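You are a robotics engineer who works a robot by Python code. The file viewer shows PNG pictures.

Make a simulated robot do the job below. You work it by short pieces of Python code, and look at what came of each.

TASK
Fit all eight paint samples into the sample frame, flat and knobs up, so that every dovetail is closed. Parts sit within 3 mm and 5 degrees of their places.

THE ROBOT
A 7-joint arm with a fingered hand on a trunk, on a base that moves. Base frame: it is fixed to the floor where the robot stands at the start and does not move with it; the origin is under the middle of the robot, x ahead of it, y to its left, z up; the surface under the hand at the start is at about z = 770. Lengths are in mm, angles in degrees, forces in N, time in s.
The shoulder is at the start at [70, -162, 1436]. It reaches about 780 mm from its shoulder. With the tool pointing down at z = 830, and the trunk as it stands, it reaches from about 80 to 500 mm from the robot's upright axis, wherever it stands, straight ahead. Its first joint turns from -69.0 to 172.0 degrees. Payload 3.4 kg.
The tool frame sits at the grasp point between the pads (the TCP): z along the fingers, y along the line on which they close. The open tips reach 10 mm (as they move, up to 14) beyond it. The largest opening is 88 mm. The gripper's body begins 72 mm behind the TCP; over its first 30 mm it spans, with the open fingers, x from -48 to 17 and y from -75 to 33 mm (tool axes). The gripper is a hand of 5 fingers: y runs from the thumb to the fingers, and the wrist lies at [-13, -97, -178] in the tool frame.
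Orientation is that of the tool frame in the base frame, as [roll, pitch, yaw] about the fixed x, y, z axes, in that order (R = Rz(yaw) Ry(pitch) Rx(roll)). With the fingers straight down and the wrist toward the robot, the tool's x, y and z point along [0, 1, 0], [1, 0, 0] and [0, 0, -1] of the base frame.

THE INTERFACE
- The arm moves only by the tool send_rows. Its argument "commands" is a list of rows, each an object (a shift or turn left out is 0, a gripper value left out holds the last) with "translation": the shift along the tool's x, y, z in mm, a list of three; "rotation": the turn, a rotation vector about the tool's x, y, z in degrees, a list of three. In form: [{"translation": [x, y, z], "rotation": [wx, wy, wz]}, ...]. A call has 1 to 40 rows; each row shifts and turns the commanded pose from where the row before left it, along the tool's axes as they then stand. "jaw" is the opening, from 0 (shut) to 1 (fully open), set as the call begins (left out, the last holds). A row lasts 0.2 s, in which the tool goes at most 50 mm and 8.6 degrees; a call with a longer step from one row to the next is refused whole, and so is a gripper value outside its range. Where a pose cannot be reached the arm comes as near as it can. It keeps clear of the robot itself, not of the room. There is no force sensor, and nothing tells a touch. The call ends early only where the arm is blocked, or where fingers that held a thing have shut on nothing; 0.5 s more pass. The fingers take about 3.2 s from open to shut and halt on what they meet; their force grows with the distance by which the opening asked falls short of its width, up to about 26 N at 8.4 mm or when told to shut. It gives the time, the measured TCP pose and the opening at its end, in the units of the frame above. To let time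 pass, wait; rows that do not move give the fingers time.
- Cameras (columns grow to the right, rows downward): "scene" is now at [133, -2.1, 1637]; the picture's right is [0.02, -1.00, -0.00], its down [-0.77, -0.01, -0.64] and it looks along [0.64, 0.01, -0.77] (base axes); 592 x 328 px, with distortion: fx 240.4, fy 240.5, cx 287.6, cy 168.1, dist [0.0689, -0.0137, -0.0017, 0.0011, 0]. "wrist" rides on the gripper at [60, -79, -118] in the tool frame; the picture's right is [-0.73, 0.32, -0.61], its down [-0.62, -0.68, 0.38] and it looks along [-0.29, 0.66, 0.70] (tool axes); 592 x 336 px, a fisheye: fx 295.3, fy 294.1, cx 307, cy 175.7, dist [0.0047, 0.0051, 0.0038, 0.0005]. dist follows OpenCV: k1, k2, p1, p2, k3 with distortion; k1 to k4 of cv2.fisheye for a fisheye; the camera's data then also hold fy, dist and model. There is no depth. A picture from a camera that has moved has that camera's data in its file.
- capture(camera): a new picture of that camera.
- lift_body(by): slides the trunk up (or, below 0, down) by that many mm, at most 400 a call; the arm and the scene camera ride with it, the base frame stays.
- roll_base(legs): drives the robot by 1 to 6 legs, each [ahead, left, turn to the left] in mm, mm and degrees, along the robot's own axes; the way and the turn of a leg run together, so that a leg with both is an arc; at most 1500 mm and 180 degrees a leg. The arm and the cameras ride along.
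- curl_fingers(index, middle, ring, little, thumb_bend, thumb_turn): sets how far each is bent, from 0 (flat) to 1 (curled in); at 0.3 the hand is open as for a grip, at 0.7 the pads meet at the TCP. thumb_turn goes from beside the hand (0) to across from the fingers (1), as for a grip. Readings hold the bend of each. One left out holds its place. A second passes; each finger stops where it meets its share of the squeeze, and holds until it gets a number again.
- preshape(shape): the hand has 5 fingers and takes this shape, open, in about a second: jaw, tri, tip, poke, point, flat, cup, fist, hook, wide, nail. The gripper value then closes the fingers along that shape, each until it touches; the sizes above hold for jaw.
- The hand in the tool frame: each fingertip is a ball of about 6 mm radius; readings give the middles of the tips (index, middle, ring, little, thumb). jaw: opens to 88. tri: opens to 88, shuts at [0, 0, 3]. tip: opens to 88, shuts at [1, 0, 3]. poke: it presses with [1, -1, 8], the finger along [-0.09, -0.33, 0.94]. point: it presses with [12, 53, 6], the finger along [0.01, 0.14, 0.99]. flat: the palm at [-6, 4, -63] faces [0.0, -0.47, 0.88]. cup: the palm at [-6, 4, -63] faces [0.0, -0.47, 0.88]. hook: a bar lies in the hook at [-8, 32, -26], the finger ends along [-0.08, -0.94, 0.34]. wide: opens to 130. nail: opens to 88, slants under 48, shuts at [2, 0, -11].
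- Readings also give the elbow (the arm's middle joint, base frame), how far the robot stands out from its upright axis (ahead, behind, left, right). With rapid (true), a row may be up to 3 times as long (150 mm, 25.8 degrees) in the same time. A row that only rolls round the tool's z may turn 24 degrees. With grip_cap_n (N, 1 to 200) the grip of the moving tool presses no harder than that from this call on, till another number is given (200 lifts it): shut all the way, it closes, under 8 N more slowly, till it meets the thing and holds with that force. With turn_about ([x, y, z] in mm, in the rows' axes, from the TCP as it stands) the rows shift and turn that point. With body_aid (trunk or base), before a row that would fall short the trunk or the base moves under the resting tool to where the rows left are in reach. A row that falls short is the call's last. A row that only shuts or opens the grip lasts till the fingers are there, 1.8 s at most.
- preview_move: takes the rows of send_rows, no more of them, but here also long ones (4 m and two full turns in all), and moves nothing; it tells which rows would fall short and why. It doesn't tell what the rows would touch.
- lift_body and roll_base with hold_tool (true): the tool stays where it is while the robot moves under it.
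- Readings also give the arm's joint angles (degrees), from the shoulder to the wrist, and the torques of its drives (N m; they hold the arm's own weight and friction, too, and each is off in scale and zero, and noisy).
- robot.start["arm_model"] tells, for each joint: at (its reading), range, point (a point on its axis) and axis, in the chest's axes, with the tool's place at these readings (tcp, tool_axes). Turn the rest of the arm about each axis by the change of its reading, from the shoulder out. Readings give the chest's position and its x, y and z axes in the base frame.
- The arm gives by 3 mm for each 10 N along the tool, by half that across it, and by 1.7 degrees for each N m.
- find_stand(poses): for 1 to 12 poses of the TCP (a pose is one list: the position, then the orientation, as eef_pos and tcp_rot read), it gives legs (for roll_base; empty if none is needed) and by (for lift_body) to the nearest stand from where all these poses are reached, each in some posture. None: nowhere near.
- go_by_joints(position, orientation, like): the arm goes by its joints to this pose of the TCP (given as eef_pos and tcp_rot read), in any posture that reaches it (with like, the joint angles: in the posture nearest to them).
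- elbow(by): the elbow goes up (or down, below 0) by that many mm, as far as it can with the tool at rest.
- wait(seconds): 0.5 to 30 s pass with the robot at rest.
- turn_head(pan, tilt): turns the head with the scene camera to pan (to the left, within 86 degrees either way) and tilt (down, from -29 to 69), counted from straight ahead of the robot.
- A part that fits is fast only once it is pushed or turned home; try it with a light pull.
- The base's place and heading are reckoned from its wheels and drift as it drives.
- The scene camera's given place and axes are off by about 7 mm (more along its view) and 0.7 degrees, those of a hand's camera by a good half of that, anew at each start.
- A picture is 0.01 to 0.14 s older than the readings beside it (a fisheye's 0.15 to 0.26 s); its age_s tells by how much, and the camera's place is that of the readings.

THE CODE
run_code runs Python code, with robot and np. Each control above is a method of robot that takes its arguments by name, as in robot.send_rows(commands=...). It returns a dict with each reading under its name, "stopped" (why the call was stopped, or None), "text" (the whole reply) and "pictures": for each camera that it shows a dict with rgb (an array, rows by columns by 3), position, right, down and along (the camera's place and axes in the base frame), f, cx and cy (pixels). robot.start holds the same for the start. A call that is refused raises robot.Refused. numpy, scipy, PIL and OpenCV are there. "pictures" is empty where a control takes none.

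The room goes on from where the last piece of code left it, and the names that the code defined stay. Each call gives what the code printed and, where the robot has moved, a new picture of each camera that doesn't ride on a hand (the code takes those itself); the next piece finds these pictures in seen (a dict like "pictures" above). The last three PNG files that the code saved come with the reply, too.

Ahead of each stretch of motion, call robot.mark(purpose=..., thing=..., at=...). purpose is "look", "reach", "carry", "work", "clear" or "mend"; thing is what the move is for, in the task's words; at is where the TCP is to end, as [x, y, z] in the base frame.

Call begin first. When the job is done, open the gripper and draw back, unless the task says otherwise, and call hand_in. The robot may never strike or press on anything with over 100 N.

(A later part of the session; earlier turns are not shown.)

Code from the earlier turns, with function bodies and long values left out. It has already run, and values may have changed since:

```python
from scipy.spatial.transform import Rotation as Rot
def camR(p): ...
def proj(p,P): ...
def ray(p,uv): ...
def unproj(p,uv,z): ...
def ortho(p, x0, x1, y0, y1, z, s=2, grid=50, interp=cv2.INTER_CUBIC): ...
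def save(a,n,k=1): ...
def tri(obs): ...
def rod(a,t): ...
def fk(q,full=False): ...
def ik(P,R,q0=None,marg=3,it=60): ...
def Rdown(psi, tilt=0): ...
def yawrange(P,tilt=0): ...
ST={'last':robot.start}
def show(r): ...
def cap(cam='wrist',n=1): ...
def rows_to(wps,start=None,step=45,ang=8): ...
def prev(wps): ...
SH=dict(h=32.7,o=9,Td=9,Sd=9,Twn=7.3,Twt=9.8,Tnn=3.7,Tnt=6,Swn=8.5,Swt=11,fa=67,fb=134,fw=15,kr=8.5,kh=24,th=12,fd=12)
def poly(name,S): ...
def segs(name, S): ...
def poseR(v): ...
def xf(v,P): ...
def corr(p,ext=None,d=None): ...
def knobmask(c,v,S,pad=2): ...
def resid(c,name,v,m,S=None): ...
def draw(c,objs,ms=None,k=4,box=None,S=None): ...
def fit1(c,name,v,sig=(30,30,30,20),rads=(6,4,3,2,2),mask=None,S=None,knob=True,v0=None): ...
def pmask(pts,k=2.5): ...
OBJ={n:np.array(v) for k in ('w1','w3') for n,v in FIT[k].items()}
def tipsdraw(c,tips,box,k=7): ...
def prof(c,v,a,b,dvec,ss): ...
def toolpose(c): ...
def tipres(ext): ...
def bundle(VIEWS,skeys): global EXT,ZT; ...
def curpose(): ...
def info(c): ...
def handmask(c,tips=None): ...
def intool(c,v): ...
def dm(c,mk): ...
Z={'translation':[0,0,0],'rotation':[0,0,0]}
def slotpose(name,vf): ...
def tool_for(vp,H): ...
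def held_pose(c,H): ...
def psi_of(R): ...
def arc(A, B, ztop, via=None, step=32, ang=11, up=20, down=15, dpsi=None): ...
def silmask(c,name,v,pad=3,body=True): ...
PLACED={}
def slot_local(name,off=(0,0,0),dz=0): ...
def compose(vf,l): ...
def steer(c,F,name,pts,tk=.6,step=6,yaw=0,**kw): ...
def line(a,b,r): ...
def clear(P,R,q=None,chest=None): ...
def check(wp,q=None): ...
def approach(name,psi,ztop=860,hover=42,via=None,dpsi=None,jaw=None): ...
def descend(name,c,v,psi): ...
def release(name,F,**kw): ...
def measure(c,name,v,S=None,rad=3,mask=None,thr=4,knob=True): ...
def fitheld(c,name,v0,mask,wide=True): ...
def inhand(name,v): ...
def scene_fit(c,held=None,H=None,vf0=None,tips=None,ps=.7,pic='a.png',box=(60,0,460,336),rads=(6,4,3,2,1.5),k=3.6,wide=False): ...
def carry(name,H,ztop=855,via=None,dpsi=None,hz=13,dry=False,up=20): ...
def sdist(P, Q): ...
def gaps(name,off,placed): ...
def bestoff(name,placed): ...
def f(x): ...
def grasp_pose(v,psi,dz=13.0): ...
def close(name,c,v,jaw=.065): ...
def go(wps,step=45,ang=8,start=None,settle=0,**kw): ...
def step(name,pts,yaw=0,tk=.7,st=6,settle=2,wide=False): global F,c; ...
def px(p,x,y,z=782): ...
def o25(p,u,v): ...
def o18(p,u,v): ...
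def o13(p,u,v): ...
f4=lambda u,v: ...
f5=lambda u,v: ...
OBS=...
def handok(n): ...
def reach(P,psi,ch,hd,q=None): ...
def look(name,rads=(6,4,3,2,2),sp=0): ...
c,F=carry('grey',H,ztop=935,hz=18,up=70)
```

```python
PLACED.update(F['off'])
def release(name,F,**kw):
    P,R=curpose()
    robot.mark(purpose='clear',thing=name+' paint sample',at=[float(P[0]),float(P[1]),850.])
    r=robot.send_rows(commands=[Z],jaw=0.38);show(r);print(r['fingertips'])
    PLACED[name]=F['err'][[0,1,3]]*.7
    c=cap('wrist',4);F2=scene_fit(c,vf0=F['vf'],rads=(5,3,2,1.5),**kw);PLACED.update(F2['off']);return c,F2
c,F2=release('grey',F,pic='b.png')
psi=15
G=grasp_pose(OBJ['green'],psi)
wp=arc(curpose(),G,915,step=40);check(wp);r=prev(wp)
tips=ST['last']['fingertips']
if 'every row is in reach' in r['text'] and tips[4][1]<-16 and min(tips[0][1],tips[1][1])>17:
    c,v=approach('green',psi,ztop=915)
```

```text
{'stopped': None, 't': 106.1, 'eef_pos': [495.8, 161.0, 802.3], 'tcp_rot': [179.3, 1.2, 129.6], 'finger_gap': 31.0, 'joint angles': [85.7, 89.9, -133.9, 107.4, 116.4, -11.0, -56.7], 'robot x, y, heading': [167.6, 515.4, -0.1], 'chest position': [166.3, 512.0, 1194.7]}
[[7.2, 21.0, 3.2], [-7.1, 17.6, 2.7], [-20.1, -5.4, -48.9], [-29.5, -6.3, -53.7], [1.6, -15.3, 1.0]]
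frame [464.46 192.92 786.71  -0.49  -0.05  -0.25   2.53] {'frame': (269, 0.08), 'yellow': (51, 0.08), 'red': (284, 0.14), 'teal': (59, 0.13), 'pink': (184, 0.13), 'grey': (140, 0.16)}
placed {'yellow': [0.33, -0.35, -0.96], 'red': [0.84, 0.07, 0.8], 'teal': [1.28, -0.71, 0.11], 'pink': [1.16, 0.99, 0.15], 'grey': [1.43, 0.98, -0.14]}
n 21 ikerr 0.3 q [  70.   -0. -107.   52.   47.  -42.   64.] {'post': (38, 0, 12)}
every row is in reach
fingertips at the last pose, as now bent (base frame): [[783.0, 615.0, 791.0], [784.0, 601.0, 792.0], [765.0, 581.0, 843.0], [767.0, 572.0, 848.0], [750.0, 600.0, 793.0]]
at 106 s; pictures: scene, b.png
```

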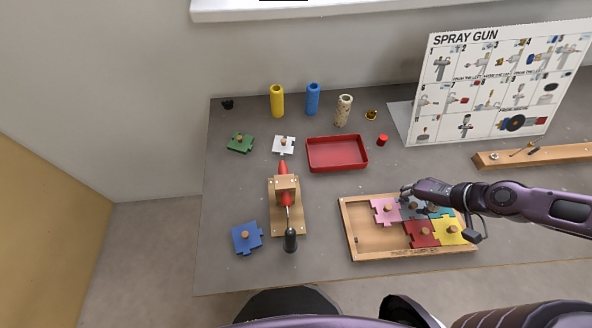

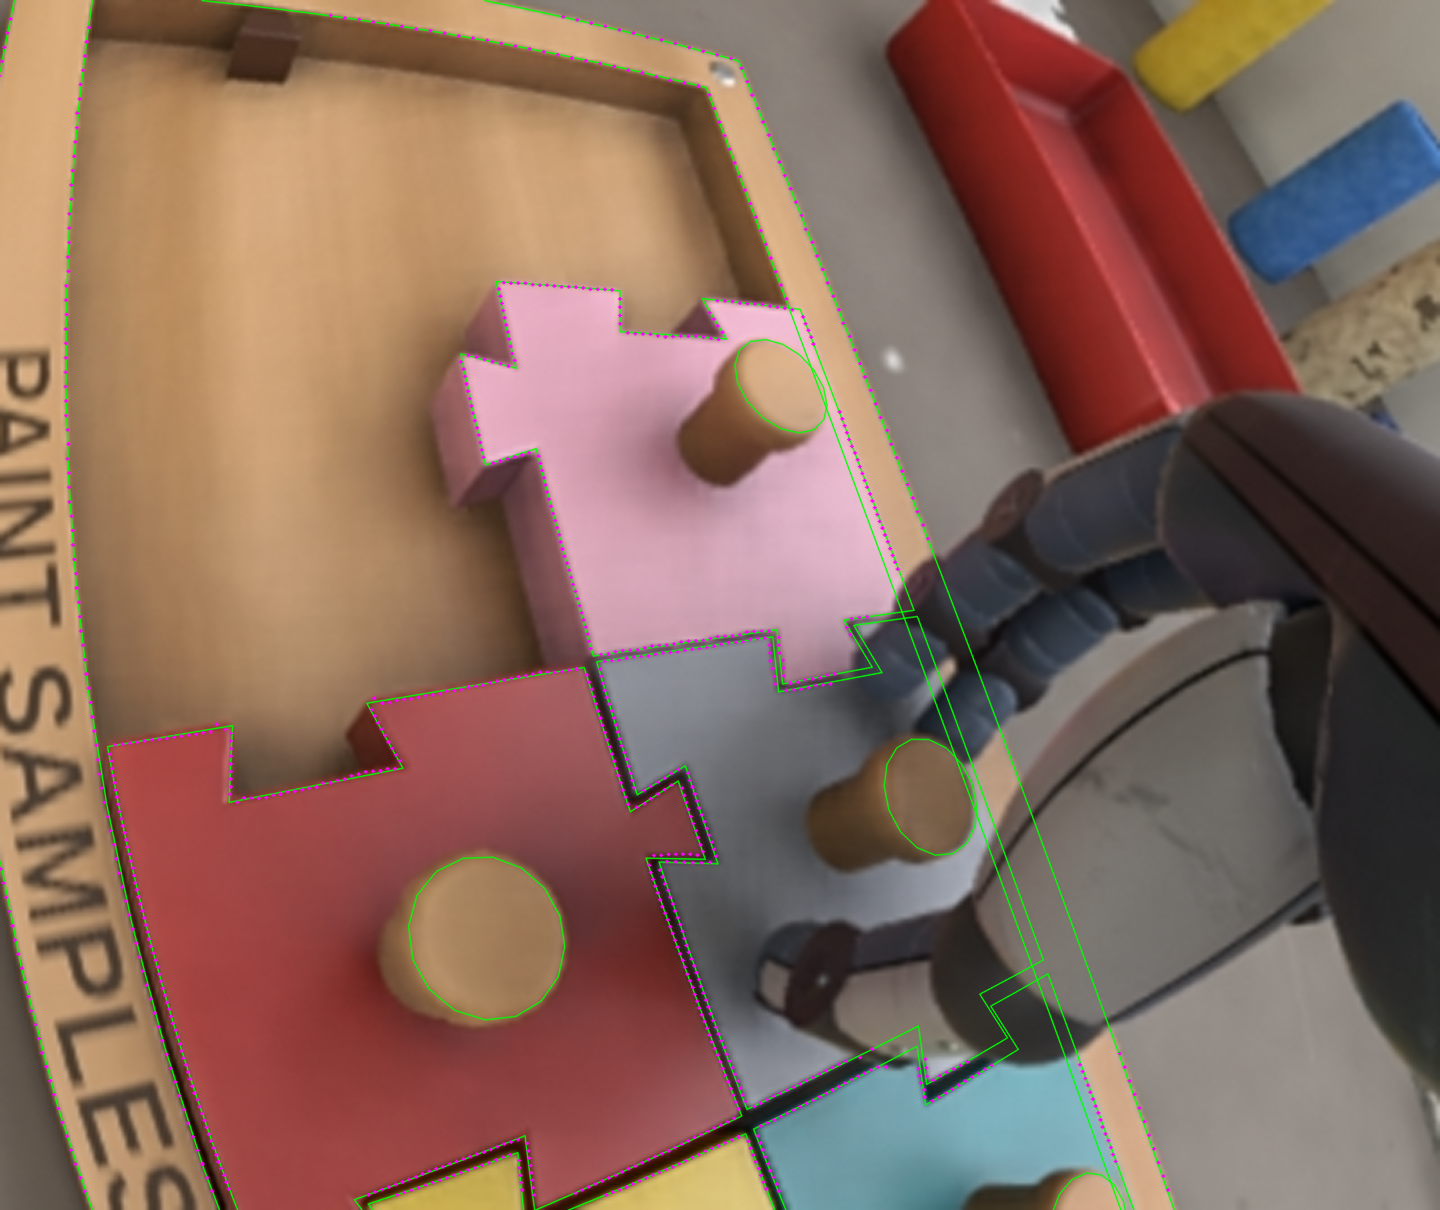

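```python
G=grasp_pose(OBJ['green'],psi)
robot.mark(purpose='reach',thing='green paint sample',at=[float(x) for x in G[0]])
go(arc(curpose(),(G[0]+[0,0,42],G[1]),915,down=0,step=40),ang=8.5)
c,v=look('green',sp=5)
```

```text
{'stopped': None, 't': 111.4, 'eef_pos': [766.5, 602.0, 835.7], 'tcp_rot': [-179.8, 0.2, 105.3], 'finger_gap': 31.9, 'joint angles': [72.4, 3.1, -99.3, 61.1, 45.2, -50.6, 62.3], 'robot x, y, heading': [167.6, 515.4, -0.1], 'chest position': [168.7, 513.0, 1194.1]}
tool [765.81 602.08 835.07] [-179.62    0.27  105.27]
green [768.7  600.66 781.49 -25.89] 163 0.17 intool [-1.88  2.77 53.57]
{'roller': (152, 7), 'post': (85, 2), 'ytube': (81, 1), 'btube': (187, 1), 'beige': (254, 1), 'tray': (144, 1)}
at 111 s; pictures: scene, a.png
```

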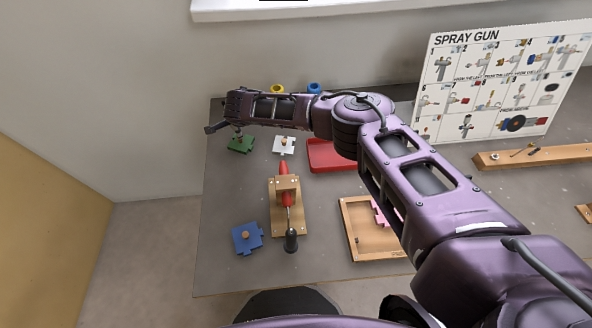

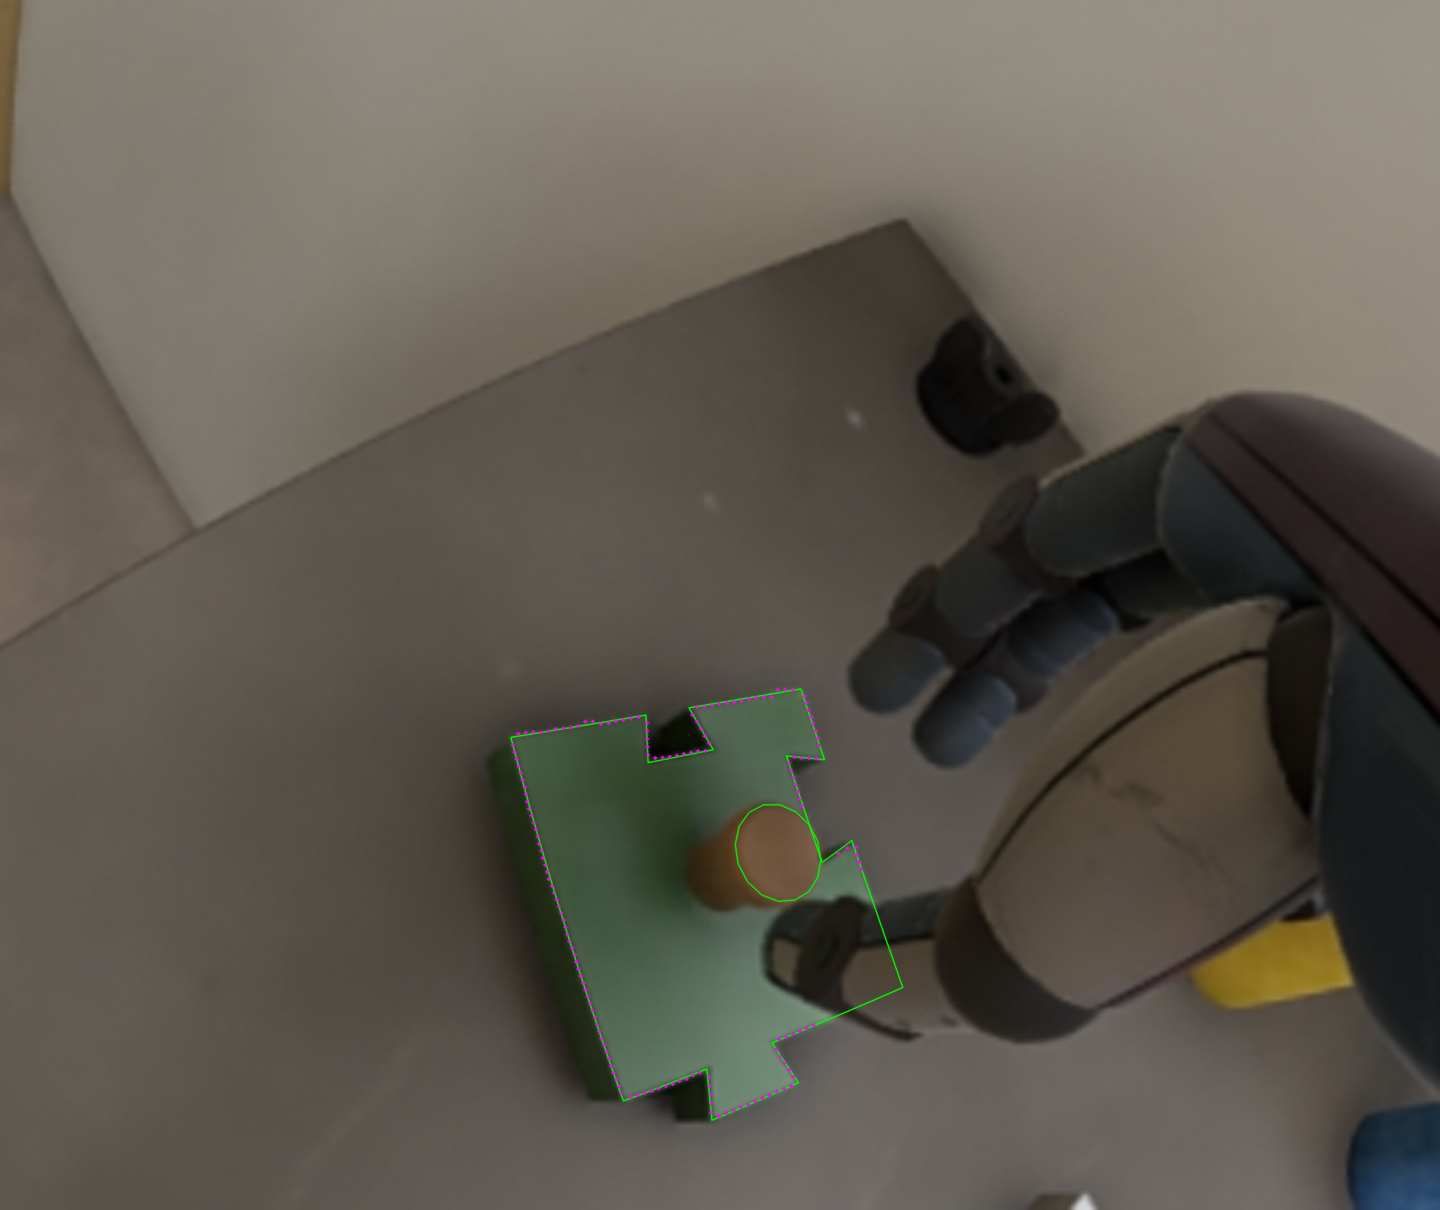

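```python
def descend(name,c,v,psi):
    OBJ[name]=v.copy()
    G=grasp_pose(v,psi,12.5)
    go([(G[0]+[0,0,18],G[1],18),(G[0],G[1],10)],start=toolpose(c),settle=1)
    return look(name,sp=3)
KT=np.array([-1.,1.8,13.0])
c,v=descend('green',c,v,psi)
H=close('green',c,v,jaw=.07)
OBJ['frame']=np.array([464.8,192.7,787.4,-.48])
carry('green',H,ztop=930,hz=16,dry=True,up=70)
```

```text
{'stopped': None, 't': 112.6, 'eef_pos': [765.5, 603.0, 796.4], 'tcp_rot': [179.7, -0.3, 104.8], 'finger_gap': 31.9, 'joint angles': [67.7, 0.6, -99.6, 53.9, 42.0, -45.6, 62.2], 'robot x, y, heading': [167.6, 515.4, -0.1], 'chest position': [168.7, 513.1, 1194.1]}
tool [766.23 602.01 796.25] [179.78  -0.15 104.75]
green [769.15 601.02 780.25 -25.66] 150 0.27 intool [-1.74  2.51 16.01]
{'roller': (126, 7), 'post': (72, 2), 'ytube': (80, 1), 'btube': (186, 1), 'beige': (248, 3), 'tray': (130, 1)}
{'stopped': None, 't': 114.1, 'eef_pos': [765.5, 601.1, 795.0], 'tcp_rot': [179.7, -0.3, 104.8], 'finger_gap': 9.7, 'joint angles': [67.4, 0.4, -99.6, 53.2, 42.0, -45.2, 61.8], 'robot x, y, heading': [167.6, 515.4, -0.1], 'chest position': [168.2, 513.0, 1194.1]}
[[7.0, 9.7, 3.7], [-6.8, 9.9, 3.2], [-21.4, -6.4, -52.5], [-29.8, -6.0, -57.7], [0.3, -8.6, 1.4]]
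[769.87 601.37 780.63 -25.45   0.61  -0.03] 152 0.2848626799321336 [-1.46  3.35 12.46]
n 24 ikerr 10.5 q [  89.  103. -138.  129.   58.  -17.   -5.] {'post': (46, 0, 8)}
every row is in reach
fingertips at the last pose, as now bent (base frame): [[433.0, 236.0, 825.0], [442.0, 225.0, 825.0], [438.0, 205.0, 881.0], [444.0, 198.0, 886.0], [423.0, 218.0, 826.0]]
at 114 s; pictures: scene, a.png
```

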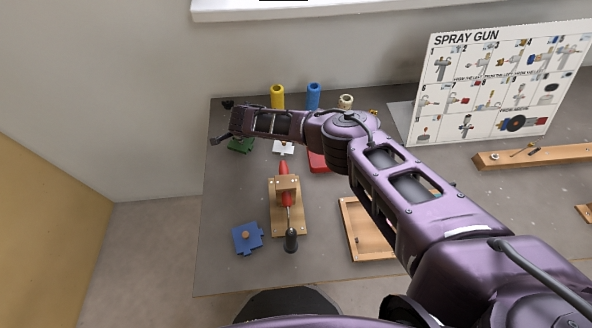

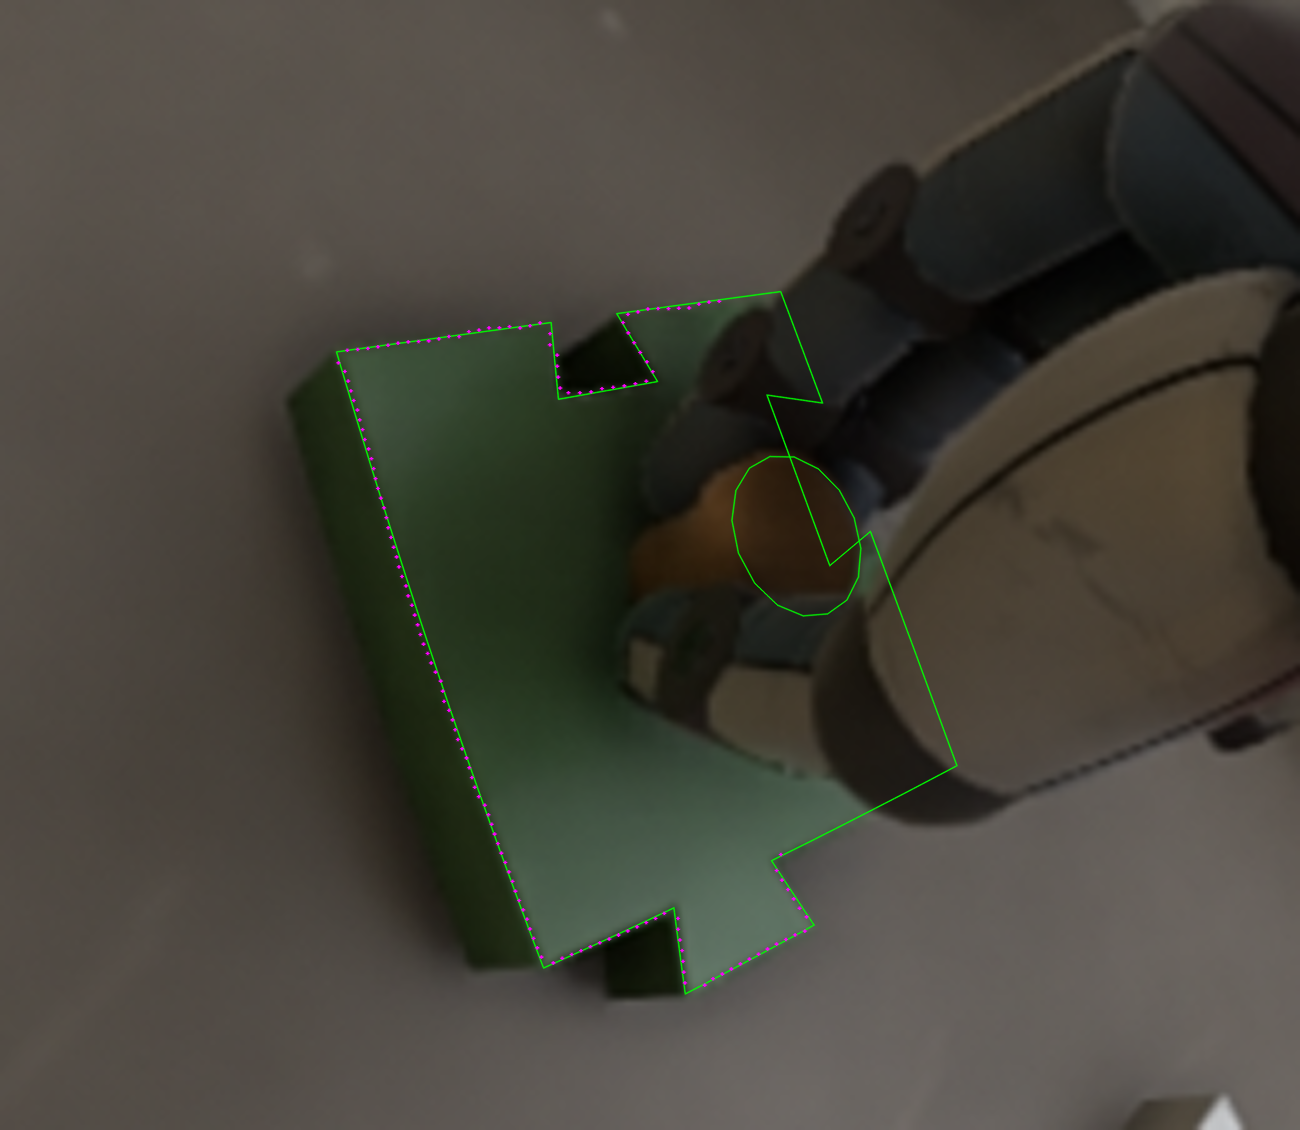

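```python
def arc(A,B,ztop,via=None,step=32,ang=11,up=20,down=15,dpsi=None):
    (P0,Ra),(P1,Rb)=A,B
    za,zb=ztop if isinstance(ztop,tuple) else (ztop,ztop)
    pts=[P0,np.r_[P0[:2],max(za,P0[2])]]+[np.array(v,float) for v in (via or [])]+[np.r_[P1[:2],max(zb,P1[2])],P1]
    pts=[p for i,p in enumerate(pts) if i==0 or np.linalg.norm(p-pts[i-1])>1e-3]
    path=[pts[0]]
    for i in range(1,len(pts)-1):
        a,b,c=pts[i-1],pts[i],pts[i+1];la,lc=np.linalg.norm(b-a),np.linalg.norm(c-b)
        ra=min(45,max(la-up,la*.3) if i==1 else la/2);rc=min(45,max(lc-down,lc*.3) if i==len(pts)-2 else lc/2)
        s,e=b+(a-b)/la*ra,b+(c-b)/lc*rc
        path+=[(1-t)**2*s+2*t*(1-t)*b+t*t*e for t in np.linspace(0,1,12)]
    path=np.array(path+[pts[-1]]);cl=np.r_[0,np.cumsum(np.linalg.norm(np.diff(path,axis=0),axis=1))];L=cl[-1]
    dp=psi_of(Rb)-psi_of(Ra) if dpsi is None else dpsi
    rest=Rot.from_matrix((Rot.from_euler('z',dp,degrees=True).as_matrix()@Ra).T@Rb).as_rotvec()
    u0=up if za>P0[2]+1 else 0;d0=down if zb>P1[2]+1 else 0
    ss=np.linspace(0,L,400);fr=np.clip((ss-u0)/max(L-u0-d0,1),0,1)
    sp=np.minimum(step,np.minimum(11+.6*ss,9+.6*(L-ss)))
    cost=np.r_[0,np.cumsum(np.maximum(np.diff(ss)/sp[1:],np.diff(fr)*np.hypot(dp,np.degrees(np.linalg.norm(rest)))/7.8))]
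    n=int(np.ceil(cost[-1]));wp=[]
    for k in range(1,n+1):
        s=np.interp(k/n*cost[-1],cost,ss);f=np.interp(s,ss,fr)
        wp.append((np.array([np.interp(s,cl,path[:,j]) for j in range(3)]),Rot.from_euler('z',dp*f,degrees=True).as_matrix()@Ra@Rot.from_rotvec(rest*f).as_matrix(),50))
    return wp
def carry(name,H,ztop=855,via=None,dpsi=None,hz=13,dry=False,up=20):
    B=tool_for(slotpose(name,OBJ['frame'])+[0,0,hz+SH['th'],0],H)
    wp=arc(curpose(),B,ztop,via,dpsi=dpsi,down=18,up=up);check(wp)
    dmin={}
    for k,O in OBS.items():
        d=[np.hypot(np.maximum(np.linalg.norm(O[:,:2]-w[0][:2],axis=1)-47,0),np.maximum(np.abs(O[:,2]-(w[0][2]-20))-8,0))-O[:,3] for w in wp];dmin[k]=round(float(np.min(d)))
    print('piece clearance',dmin)
    r=prev(wp)
    if dry or 'every row is in reach' not in r['text']: return None,None
    robot.mark(purpose='carry',thing=name+' paint sample',at=[float(x) for x in B[0]-[0,0,hz+12]])
    go(wp,ang=8.5,settle=1);print(ST['last']['fingertips'])
    c=cap('wrist',4);info(c);return c,scene_fit(c,name,H,wide=True)
c,F=carry('green',H,ztop=(925,862),via=[[640,420,925],[520,270,868]],hz=16,up=70)
```

```text
n 23 ikerr 0.2 q [  70.  100. -122.  129.   47.  -13.    8.] {'post': (43, 0, 8)}
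piece clearance {'roller': 144, 'post': 23, 'ytube': 103, 'btube': 169, 'beige': 166, 'tray': 65}
every row is in reach
fingertips at the last pose, as now bent (base frame): [[433.0, 236.0, 825.0], [442.0, 226.0, 825.0], [438.0, 205.0, 880.0], [444.0, 198.0, 885.0], [422.0, 219.0, 826.0]]
{'stopped': None, 't': 119.9, 'eef_pos': [428.4, 224.5, 828.1], 'tcp_rot': [179.9, 0.3, 129.8], 'finger_gap': 8.8, 'joint angles': [69.2, 98.6, -121.6, 129.2, 42.0, -13.2, 13.4], 'robot x, y, heading': [167.6, 515.4, -0.1], 'chest position': [167.0, 512.5, 1192.8]}
[[7.2, 9.3, 3.6], [-7.9, 10.2, 2.7], [-21.2, -3.3, -54.2], [-31.2, -5.0, -59.1], [-0.8, -10.2, 1.6]]
tool [428.85 223.51 827.  ] [179.96   0.52 129.75]
held [432.53 224.16 814.54   0.73  -0.34   0.21] n 150 e 0.19 intool [-1.74  3.24 12.48] turn in hand [ 0.4  0.  -1.3]
frame [465.58 191.56 786.85  -0.38   0.04  -0.03   2.68] {'frame': (210, 0.12), 'yellow': (0, None), 'red': (39, 0.09), 'teal': (20, 0.09), 'pink': (0, None), 'grey': (40, 0.08)}
placed {'yellow': [0.33, -0.35, -0.96], 'red': [0.52, -0.25, 0.5], 'teal': [1.23, -0.6, 0.11], 'pink': [1.16, 0.99, 0.15], 'grey': [1.65, 0.93, -0.07]}
bottom rel slot (z over rim), yaw, tilt [-0.21 -0.8  13.08  1.11 -0.38  0.24]
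at 120 s; pictures: scene, a.png
```

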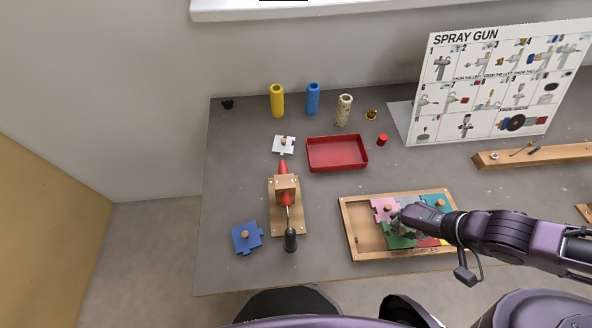

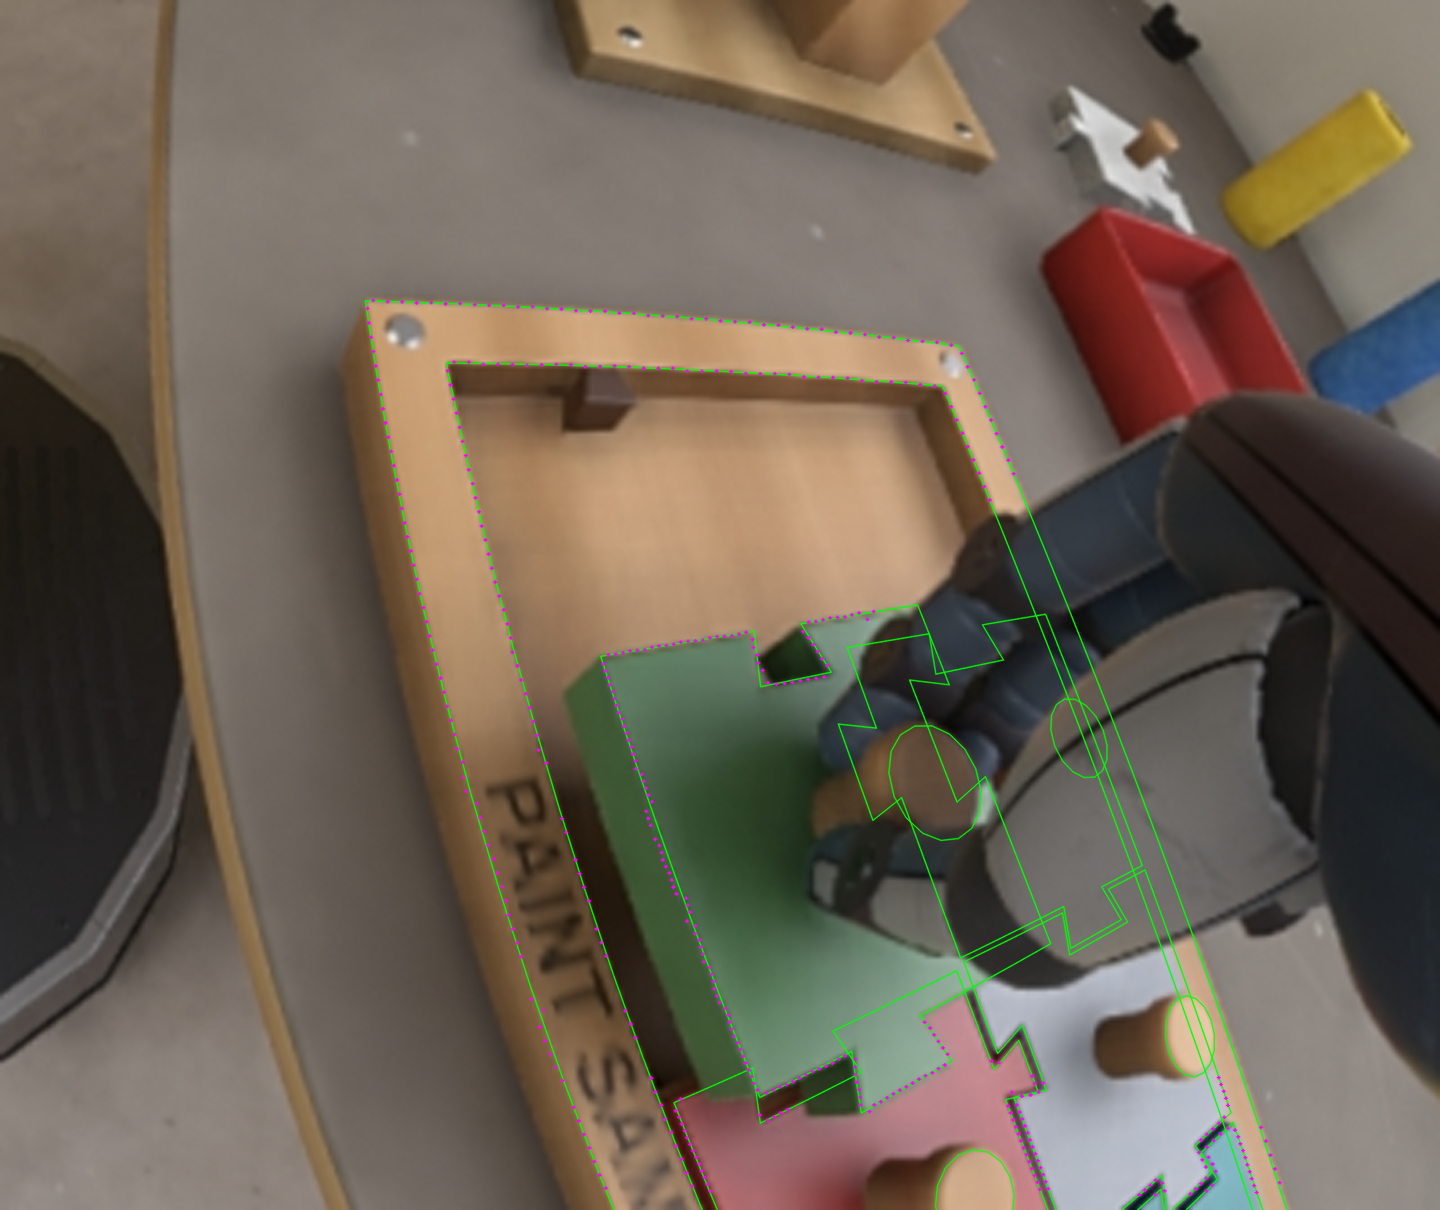

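```python
PLACED['red']=(PLACED['red']+F['off']['red'])/2
b=bestoff('green',PLACED)
step('green',[(b[0],b[1],4.7)],b[2],tk=0,st=5);print(ST['last']['fingertips'])
save(draw(corr(c),{},k=6,box=(170,130,400,336)),'a.png')
```

```text
best [0.37 0.75 0.08] play 0.85
{'stopped': None, 't': 120.7, 'eef_pos': [430.3, 226.3, 820.2], 'tcp_rot': [179.9, 0.4, 129.0], 'finger_gap': 8.8, 'joint angles': [73.1, 97.4, -126.5, 128.4, 35.4, -12.9, 20.2], 'robot x, y, heading': [167.6, 515.4, -0.1], 'chest position': [166.9, 512.5, 1192.8]}
held [434.81 225.75 807.4    0.08  -0.24   0.19] n 153 e 0.23 intool [-1.65  3.13 12.39] turn in hand [ 0.   0.  -0.1]
frame [465.7  191.64 787.29  -0.42   0.14  -0.07   2.7 ] {'frame': (215, 0.12), 'yellow': (0, None), 'red': (34, 0.09), 'teal': (17, 0.09), 'pink': (0, None), 'grey': (35, 0.06)}
placed {'yellow': [0.33, -0.35, -0.96], 'red': [0.77, 0.05, 0.87], 'teal': [1.55, -0.74, -0.15], 'pink': [1.16, 0.99, 0.15], 'grey': [1.9, 0.7, -0.08]}
bottom rel slot (z over rim), yaw, tilt [ 1.92  0.74  5.46  0.5  -0.38  0.26]
play now -0.88
[[7.2, 9.3, 3.6], [-7.9, 10.2, 2.7], [-21.2, -3.3, -54.2], [-31.2, -5.0, -59.1], [-0.8, -10.2, 1.6]]
at 121 s; pictures: scene, a.png
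```

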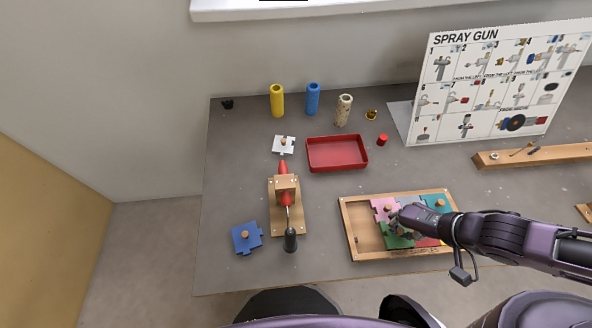

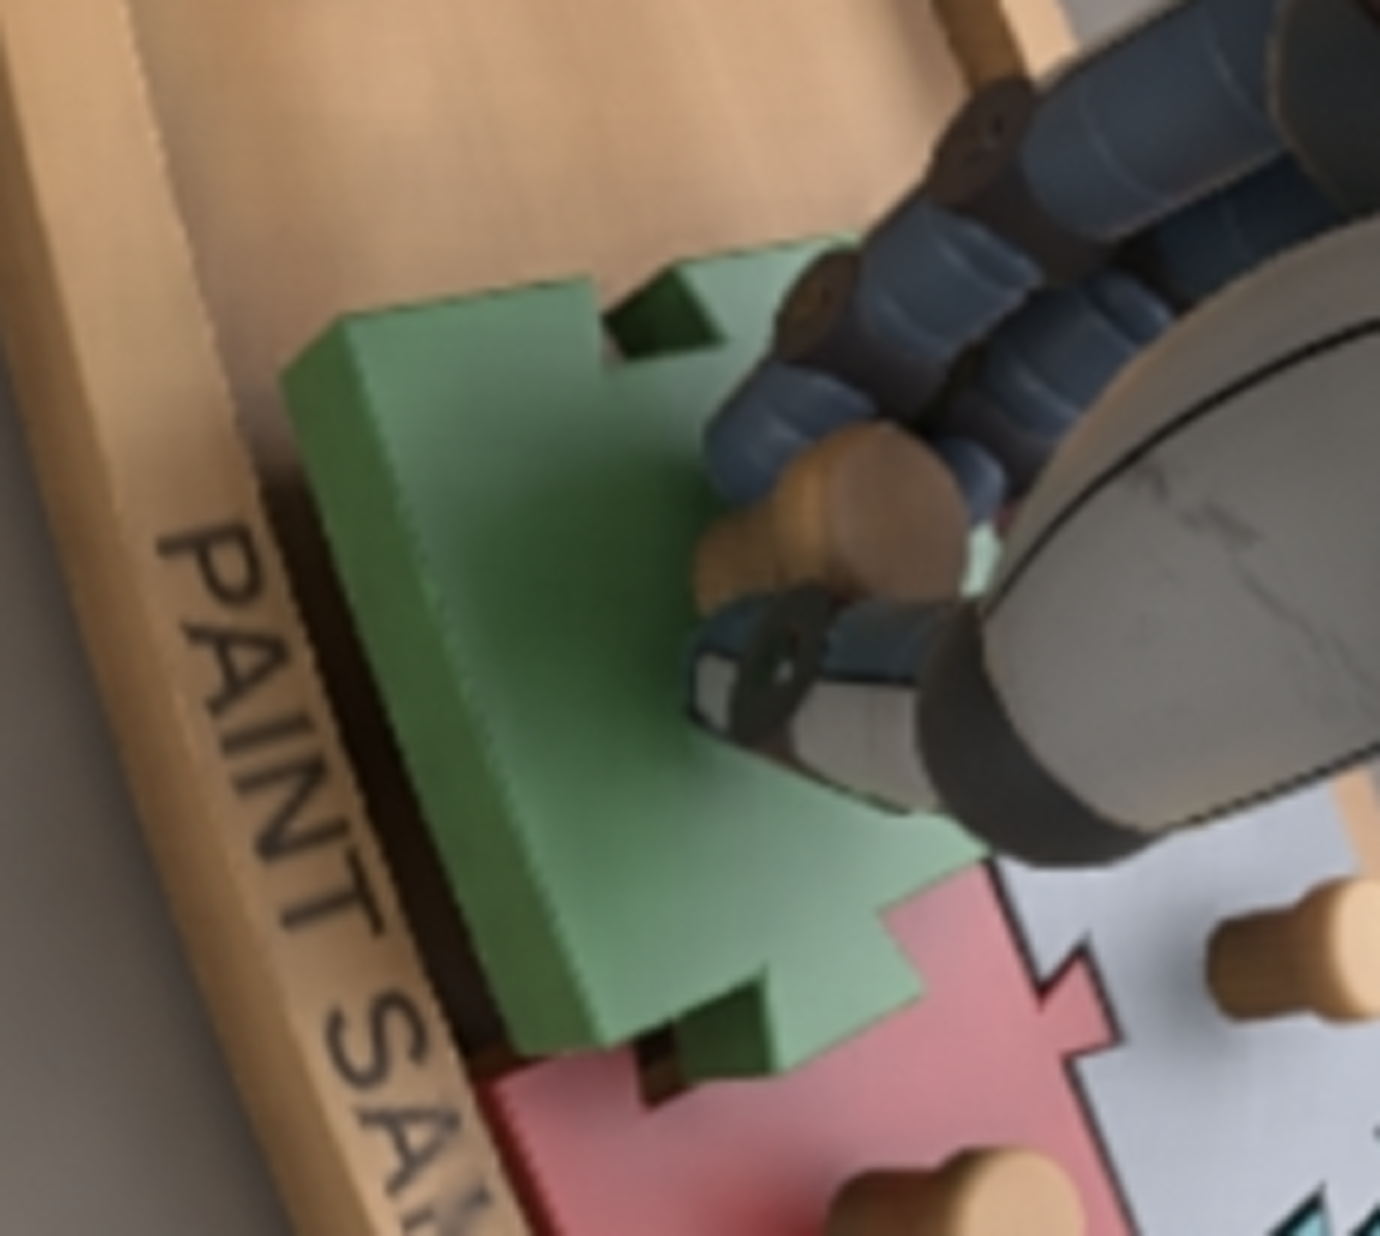

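```python
step('green',[(.6,.7,3.7)],F['err'][3],tk=0,st=5);print(ST['last']['fingertips'])
e=F['err']
if gaps('green',e[[0,1,3]],F['off']).min()>-.1:
    step('green',[(.6,.7,-1.5)],e[3],tk=0,st=2);print(ST['last']['fingertips'])
save(draw(corr(c),{},k=6,box=(170,130,400,336)),'a.png')
```

```text
{'stopped': None, 't': 121.4, 'eef_pos': [429.6, 227.1, 817.4], 'tcp_rot': [179.9, 0.4, 129.0], 'finger_gap': 8.8, 'joint angles': [74.1, 97.3, -128.1, 128.1, 33.4, -12.6, 21.8], 'robot x, y, heading': [167.6, 515.4, -0.1], 'chest position': [166.9, 512.5, 1192.8]}
held [433.67 226.13 805.73   0.17  -0.35   0.11] n 152 e 0.24 intool [-1.65  3.15 12.43] turn in hand [0.1 0.  0. ]
frame [466.06 192.03 787.98  -0.32   0.02  -0.16   2.71] {'frame': (213, 0.12), 'yellow': (0, None), 'red': (31, 0.06), 'teal': (10, 0.12), 'pink': (0, None), 'grey': (35, 0.09)}
placed {'yellow': [0.33, -0.35, -0.96], 'red': [0.72, 0.64, 0.7], 'teal': [1.72, -0.78, -0.13], 'pink': [1.16, 0.99, 0.15], 'grey': [1.86, 0.67, -0.12]}
bottom rel slot (z over rim), yaw, tilt [ 0.5   0.73  3.22  0.5  -0.37  0.27]
play now 0.7
[[7.2, 9.3, 3.6], [-7.9, 10.2, 2.7], [-21.2, -3.3, -54.2], [-31.2, -5.0, -59.1], [-0.8, -10.2, 1.6]]
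{'stopped': None, 't': 122.5, 'eef_pos': [428.7, 227.4, 813.4], 'tcp_rot': [179.9, 0.4, 129.0], 'finger_gap': 8.8, 'joint angles': [72.0, 96.2, -127.1, 127.5, 28.0, -12.0, 27.4], 'robot x, y, heading': [167.6, 515.4, -0.1], 'chest position': [167.0, 512.5, 1193.1]}
held [433.58 227.2  801.85  -0.48  -0.95   0.22] n 150 e 0.26 intool [-1.69  3.06 12.44] turn in hand [ 0.4 -0.6  0.7]
frame [465.79 192.33 788.4   -0.34   0.06  -0.08   2.71] {'frame': (193, 0.12), 'yellow': (0, None), 'red': (32, 0.09), 'teal': (6, 0.24), 'pink': (0, None), 'grey': (33, 0.12)}
placed {'yellow': [0.33, -0.35, -0.96], 'red': [0.83, 0.23, 0.73], 'teal': [1.86, -0.7, -0.48], 'pink': [1.16, 0.99, 0.15], 'grey': [1.82, 0.63, -0.19]}
bottom rel slot (z over rim), yaw, tilt [ 0.62  1.34 -1.14 -0.14 -1.02  0.3 ]
play now 0.62
[[7.2, 9.3, 3.6], [-7.9, 10.2, 2.7], [-21.2, -3.3, -54.2], [-31.2, -5.0, -59.1], [-0.8, -10.2, 1.6]]
at 123 s; pictures: scene, a.png
```

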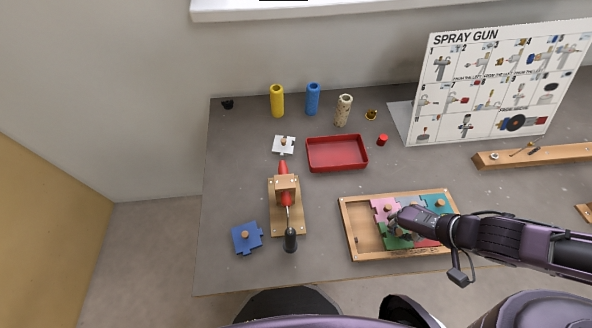

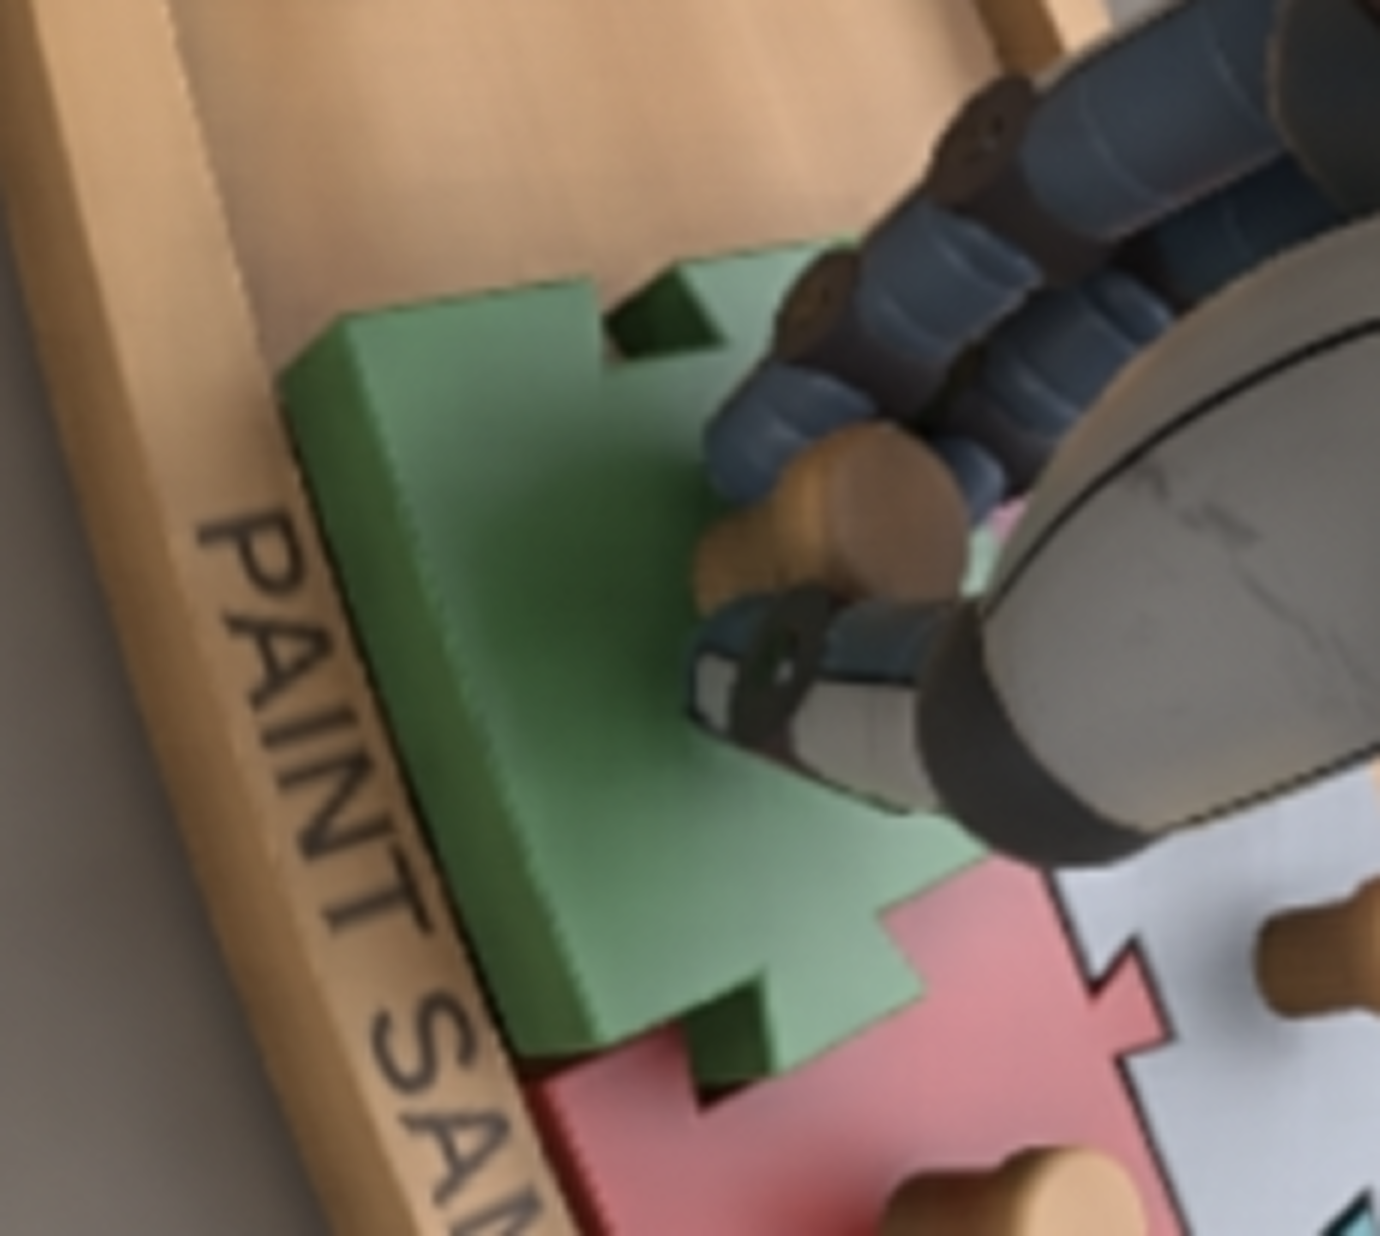

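```python
step('green',[(.3,-.5,-6),(.3,-.6,-12.3)],0,tk=0,st=3.2);print(ST['last']['fingertips'])
save(draw(corr(c),{},k=6,box=(170,130,400,336)),'a.png')
```

```text
{'stopped': None, 't': 123.8, 'eef_pos': [429.3, 224.7, 801.3], 'tcp_rot': [179.9, 0.5, 129.0], 'finger_gap': 8.9, 'joint angles': [69.6, 94.0, -127.2, 125.4, 14.8, -10.5, 40.5], 'robot x, y, heading': [167.6, 515.4, -0.1], 'chest position': [165.6, 512.3, 1194.3]}
held [431.27 225.52 791.42  -0.13  -1.16  -0.13] n 152 e 0.29 intool [-1.77  2.83 11.82] turn in hand [-0.1 -0.1 -0.4]
frame [463.85 192.53 788.34  -0.3    0.01  -0.05   2.71] {'frame': (202, 0.09), 'yellow': (0, None), 'red': (26, 0.07), 'teal': (3, 0.07), 'pink': (0, None), 'grey': (30, 0.09)}
placed {'yellow': [0.33, -0.35, -0.96], 'red': [0.9, 0.26, 0.37], 'teal': [1.28, -0.83, 0.02], 'pink': [1.16, 0.99, 0.15], 'grey': [1.86, 0.38, 0.36]}
bottom rel slot (z over rim), yaw, tilt [  0.38  -0.58 -11.49   0.17  -1.17  -0.08]
play now -0.39
[[7.2, 9.3, 3.6], [-7.9, 10.2, 2.7], [-21.2, -3.3, -54.2], [-31.2, -5.0, -59.1], [-0.8, -10.2, 1.6]]
at 124 s; pictures: scene, a.png
```

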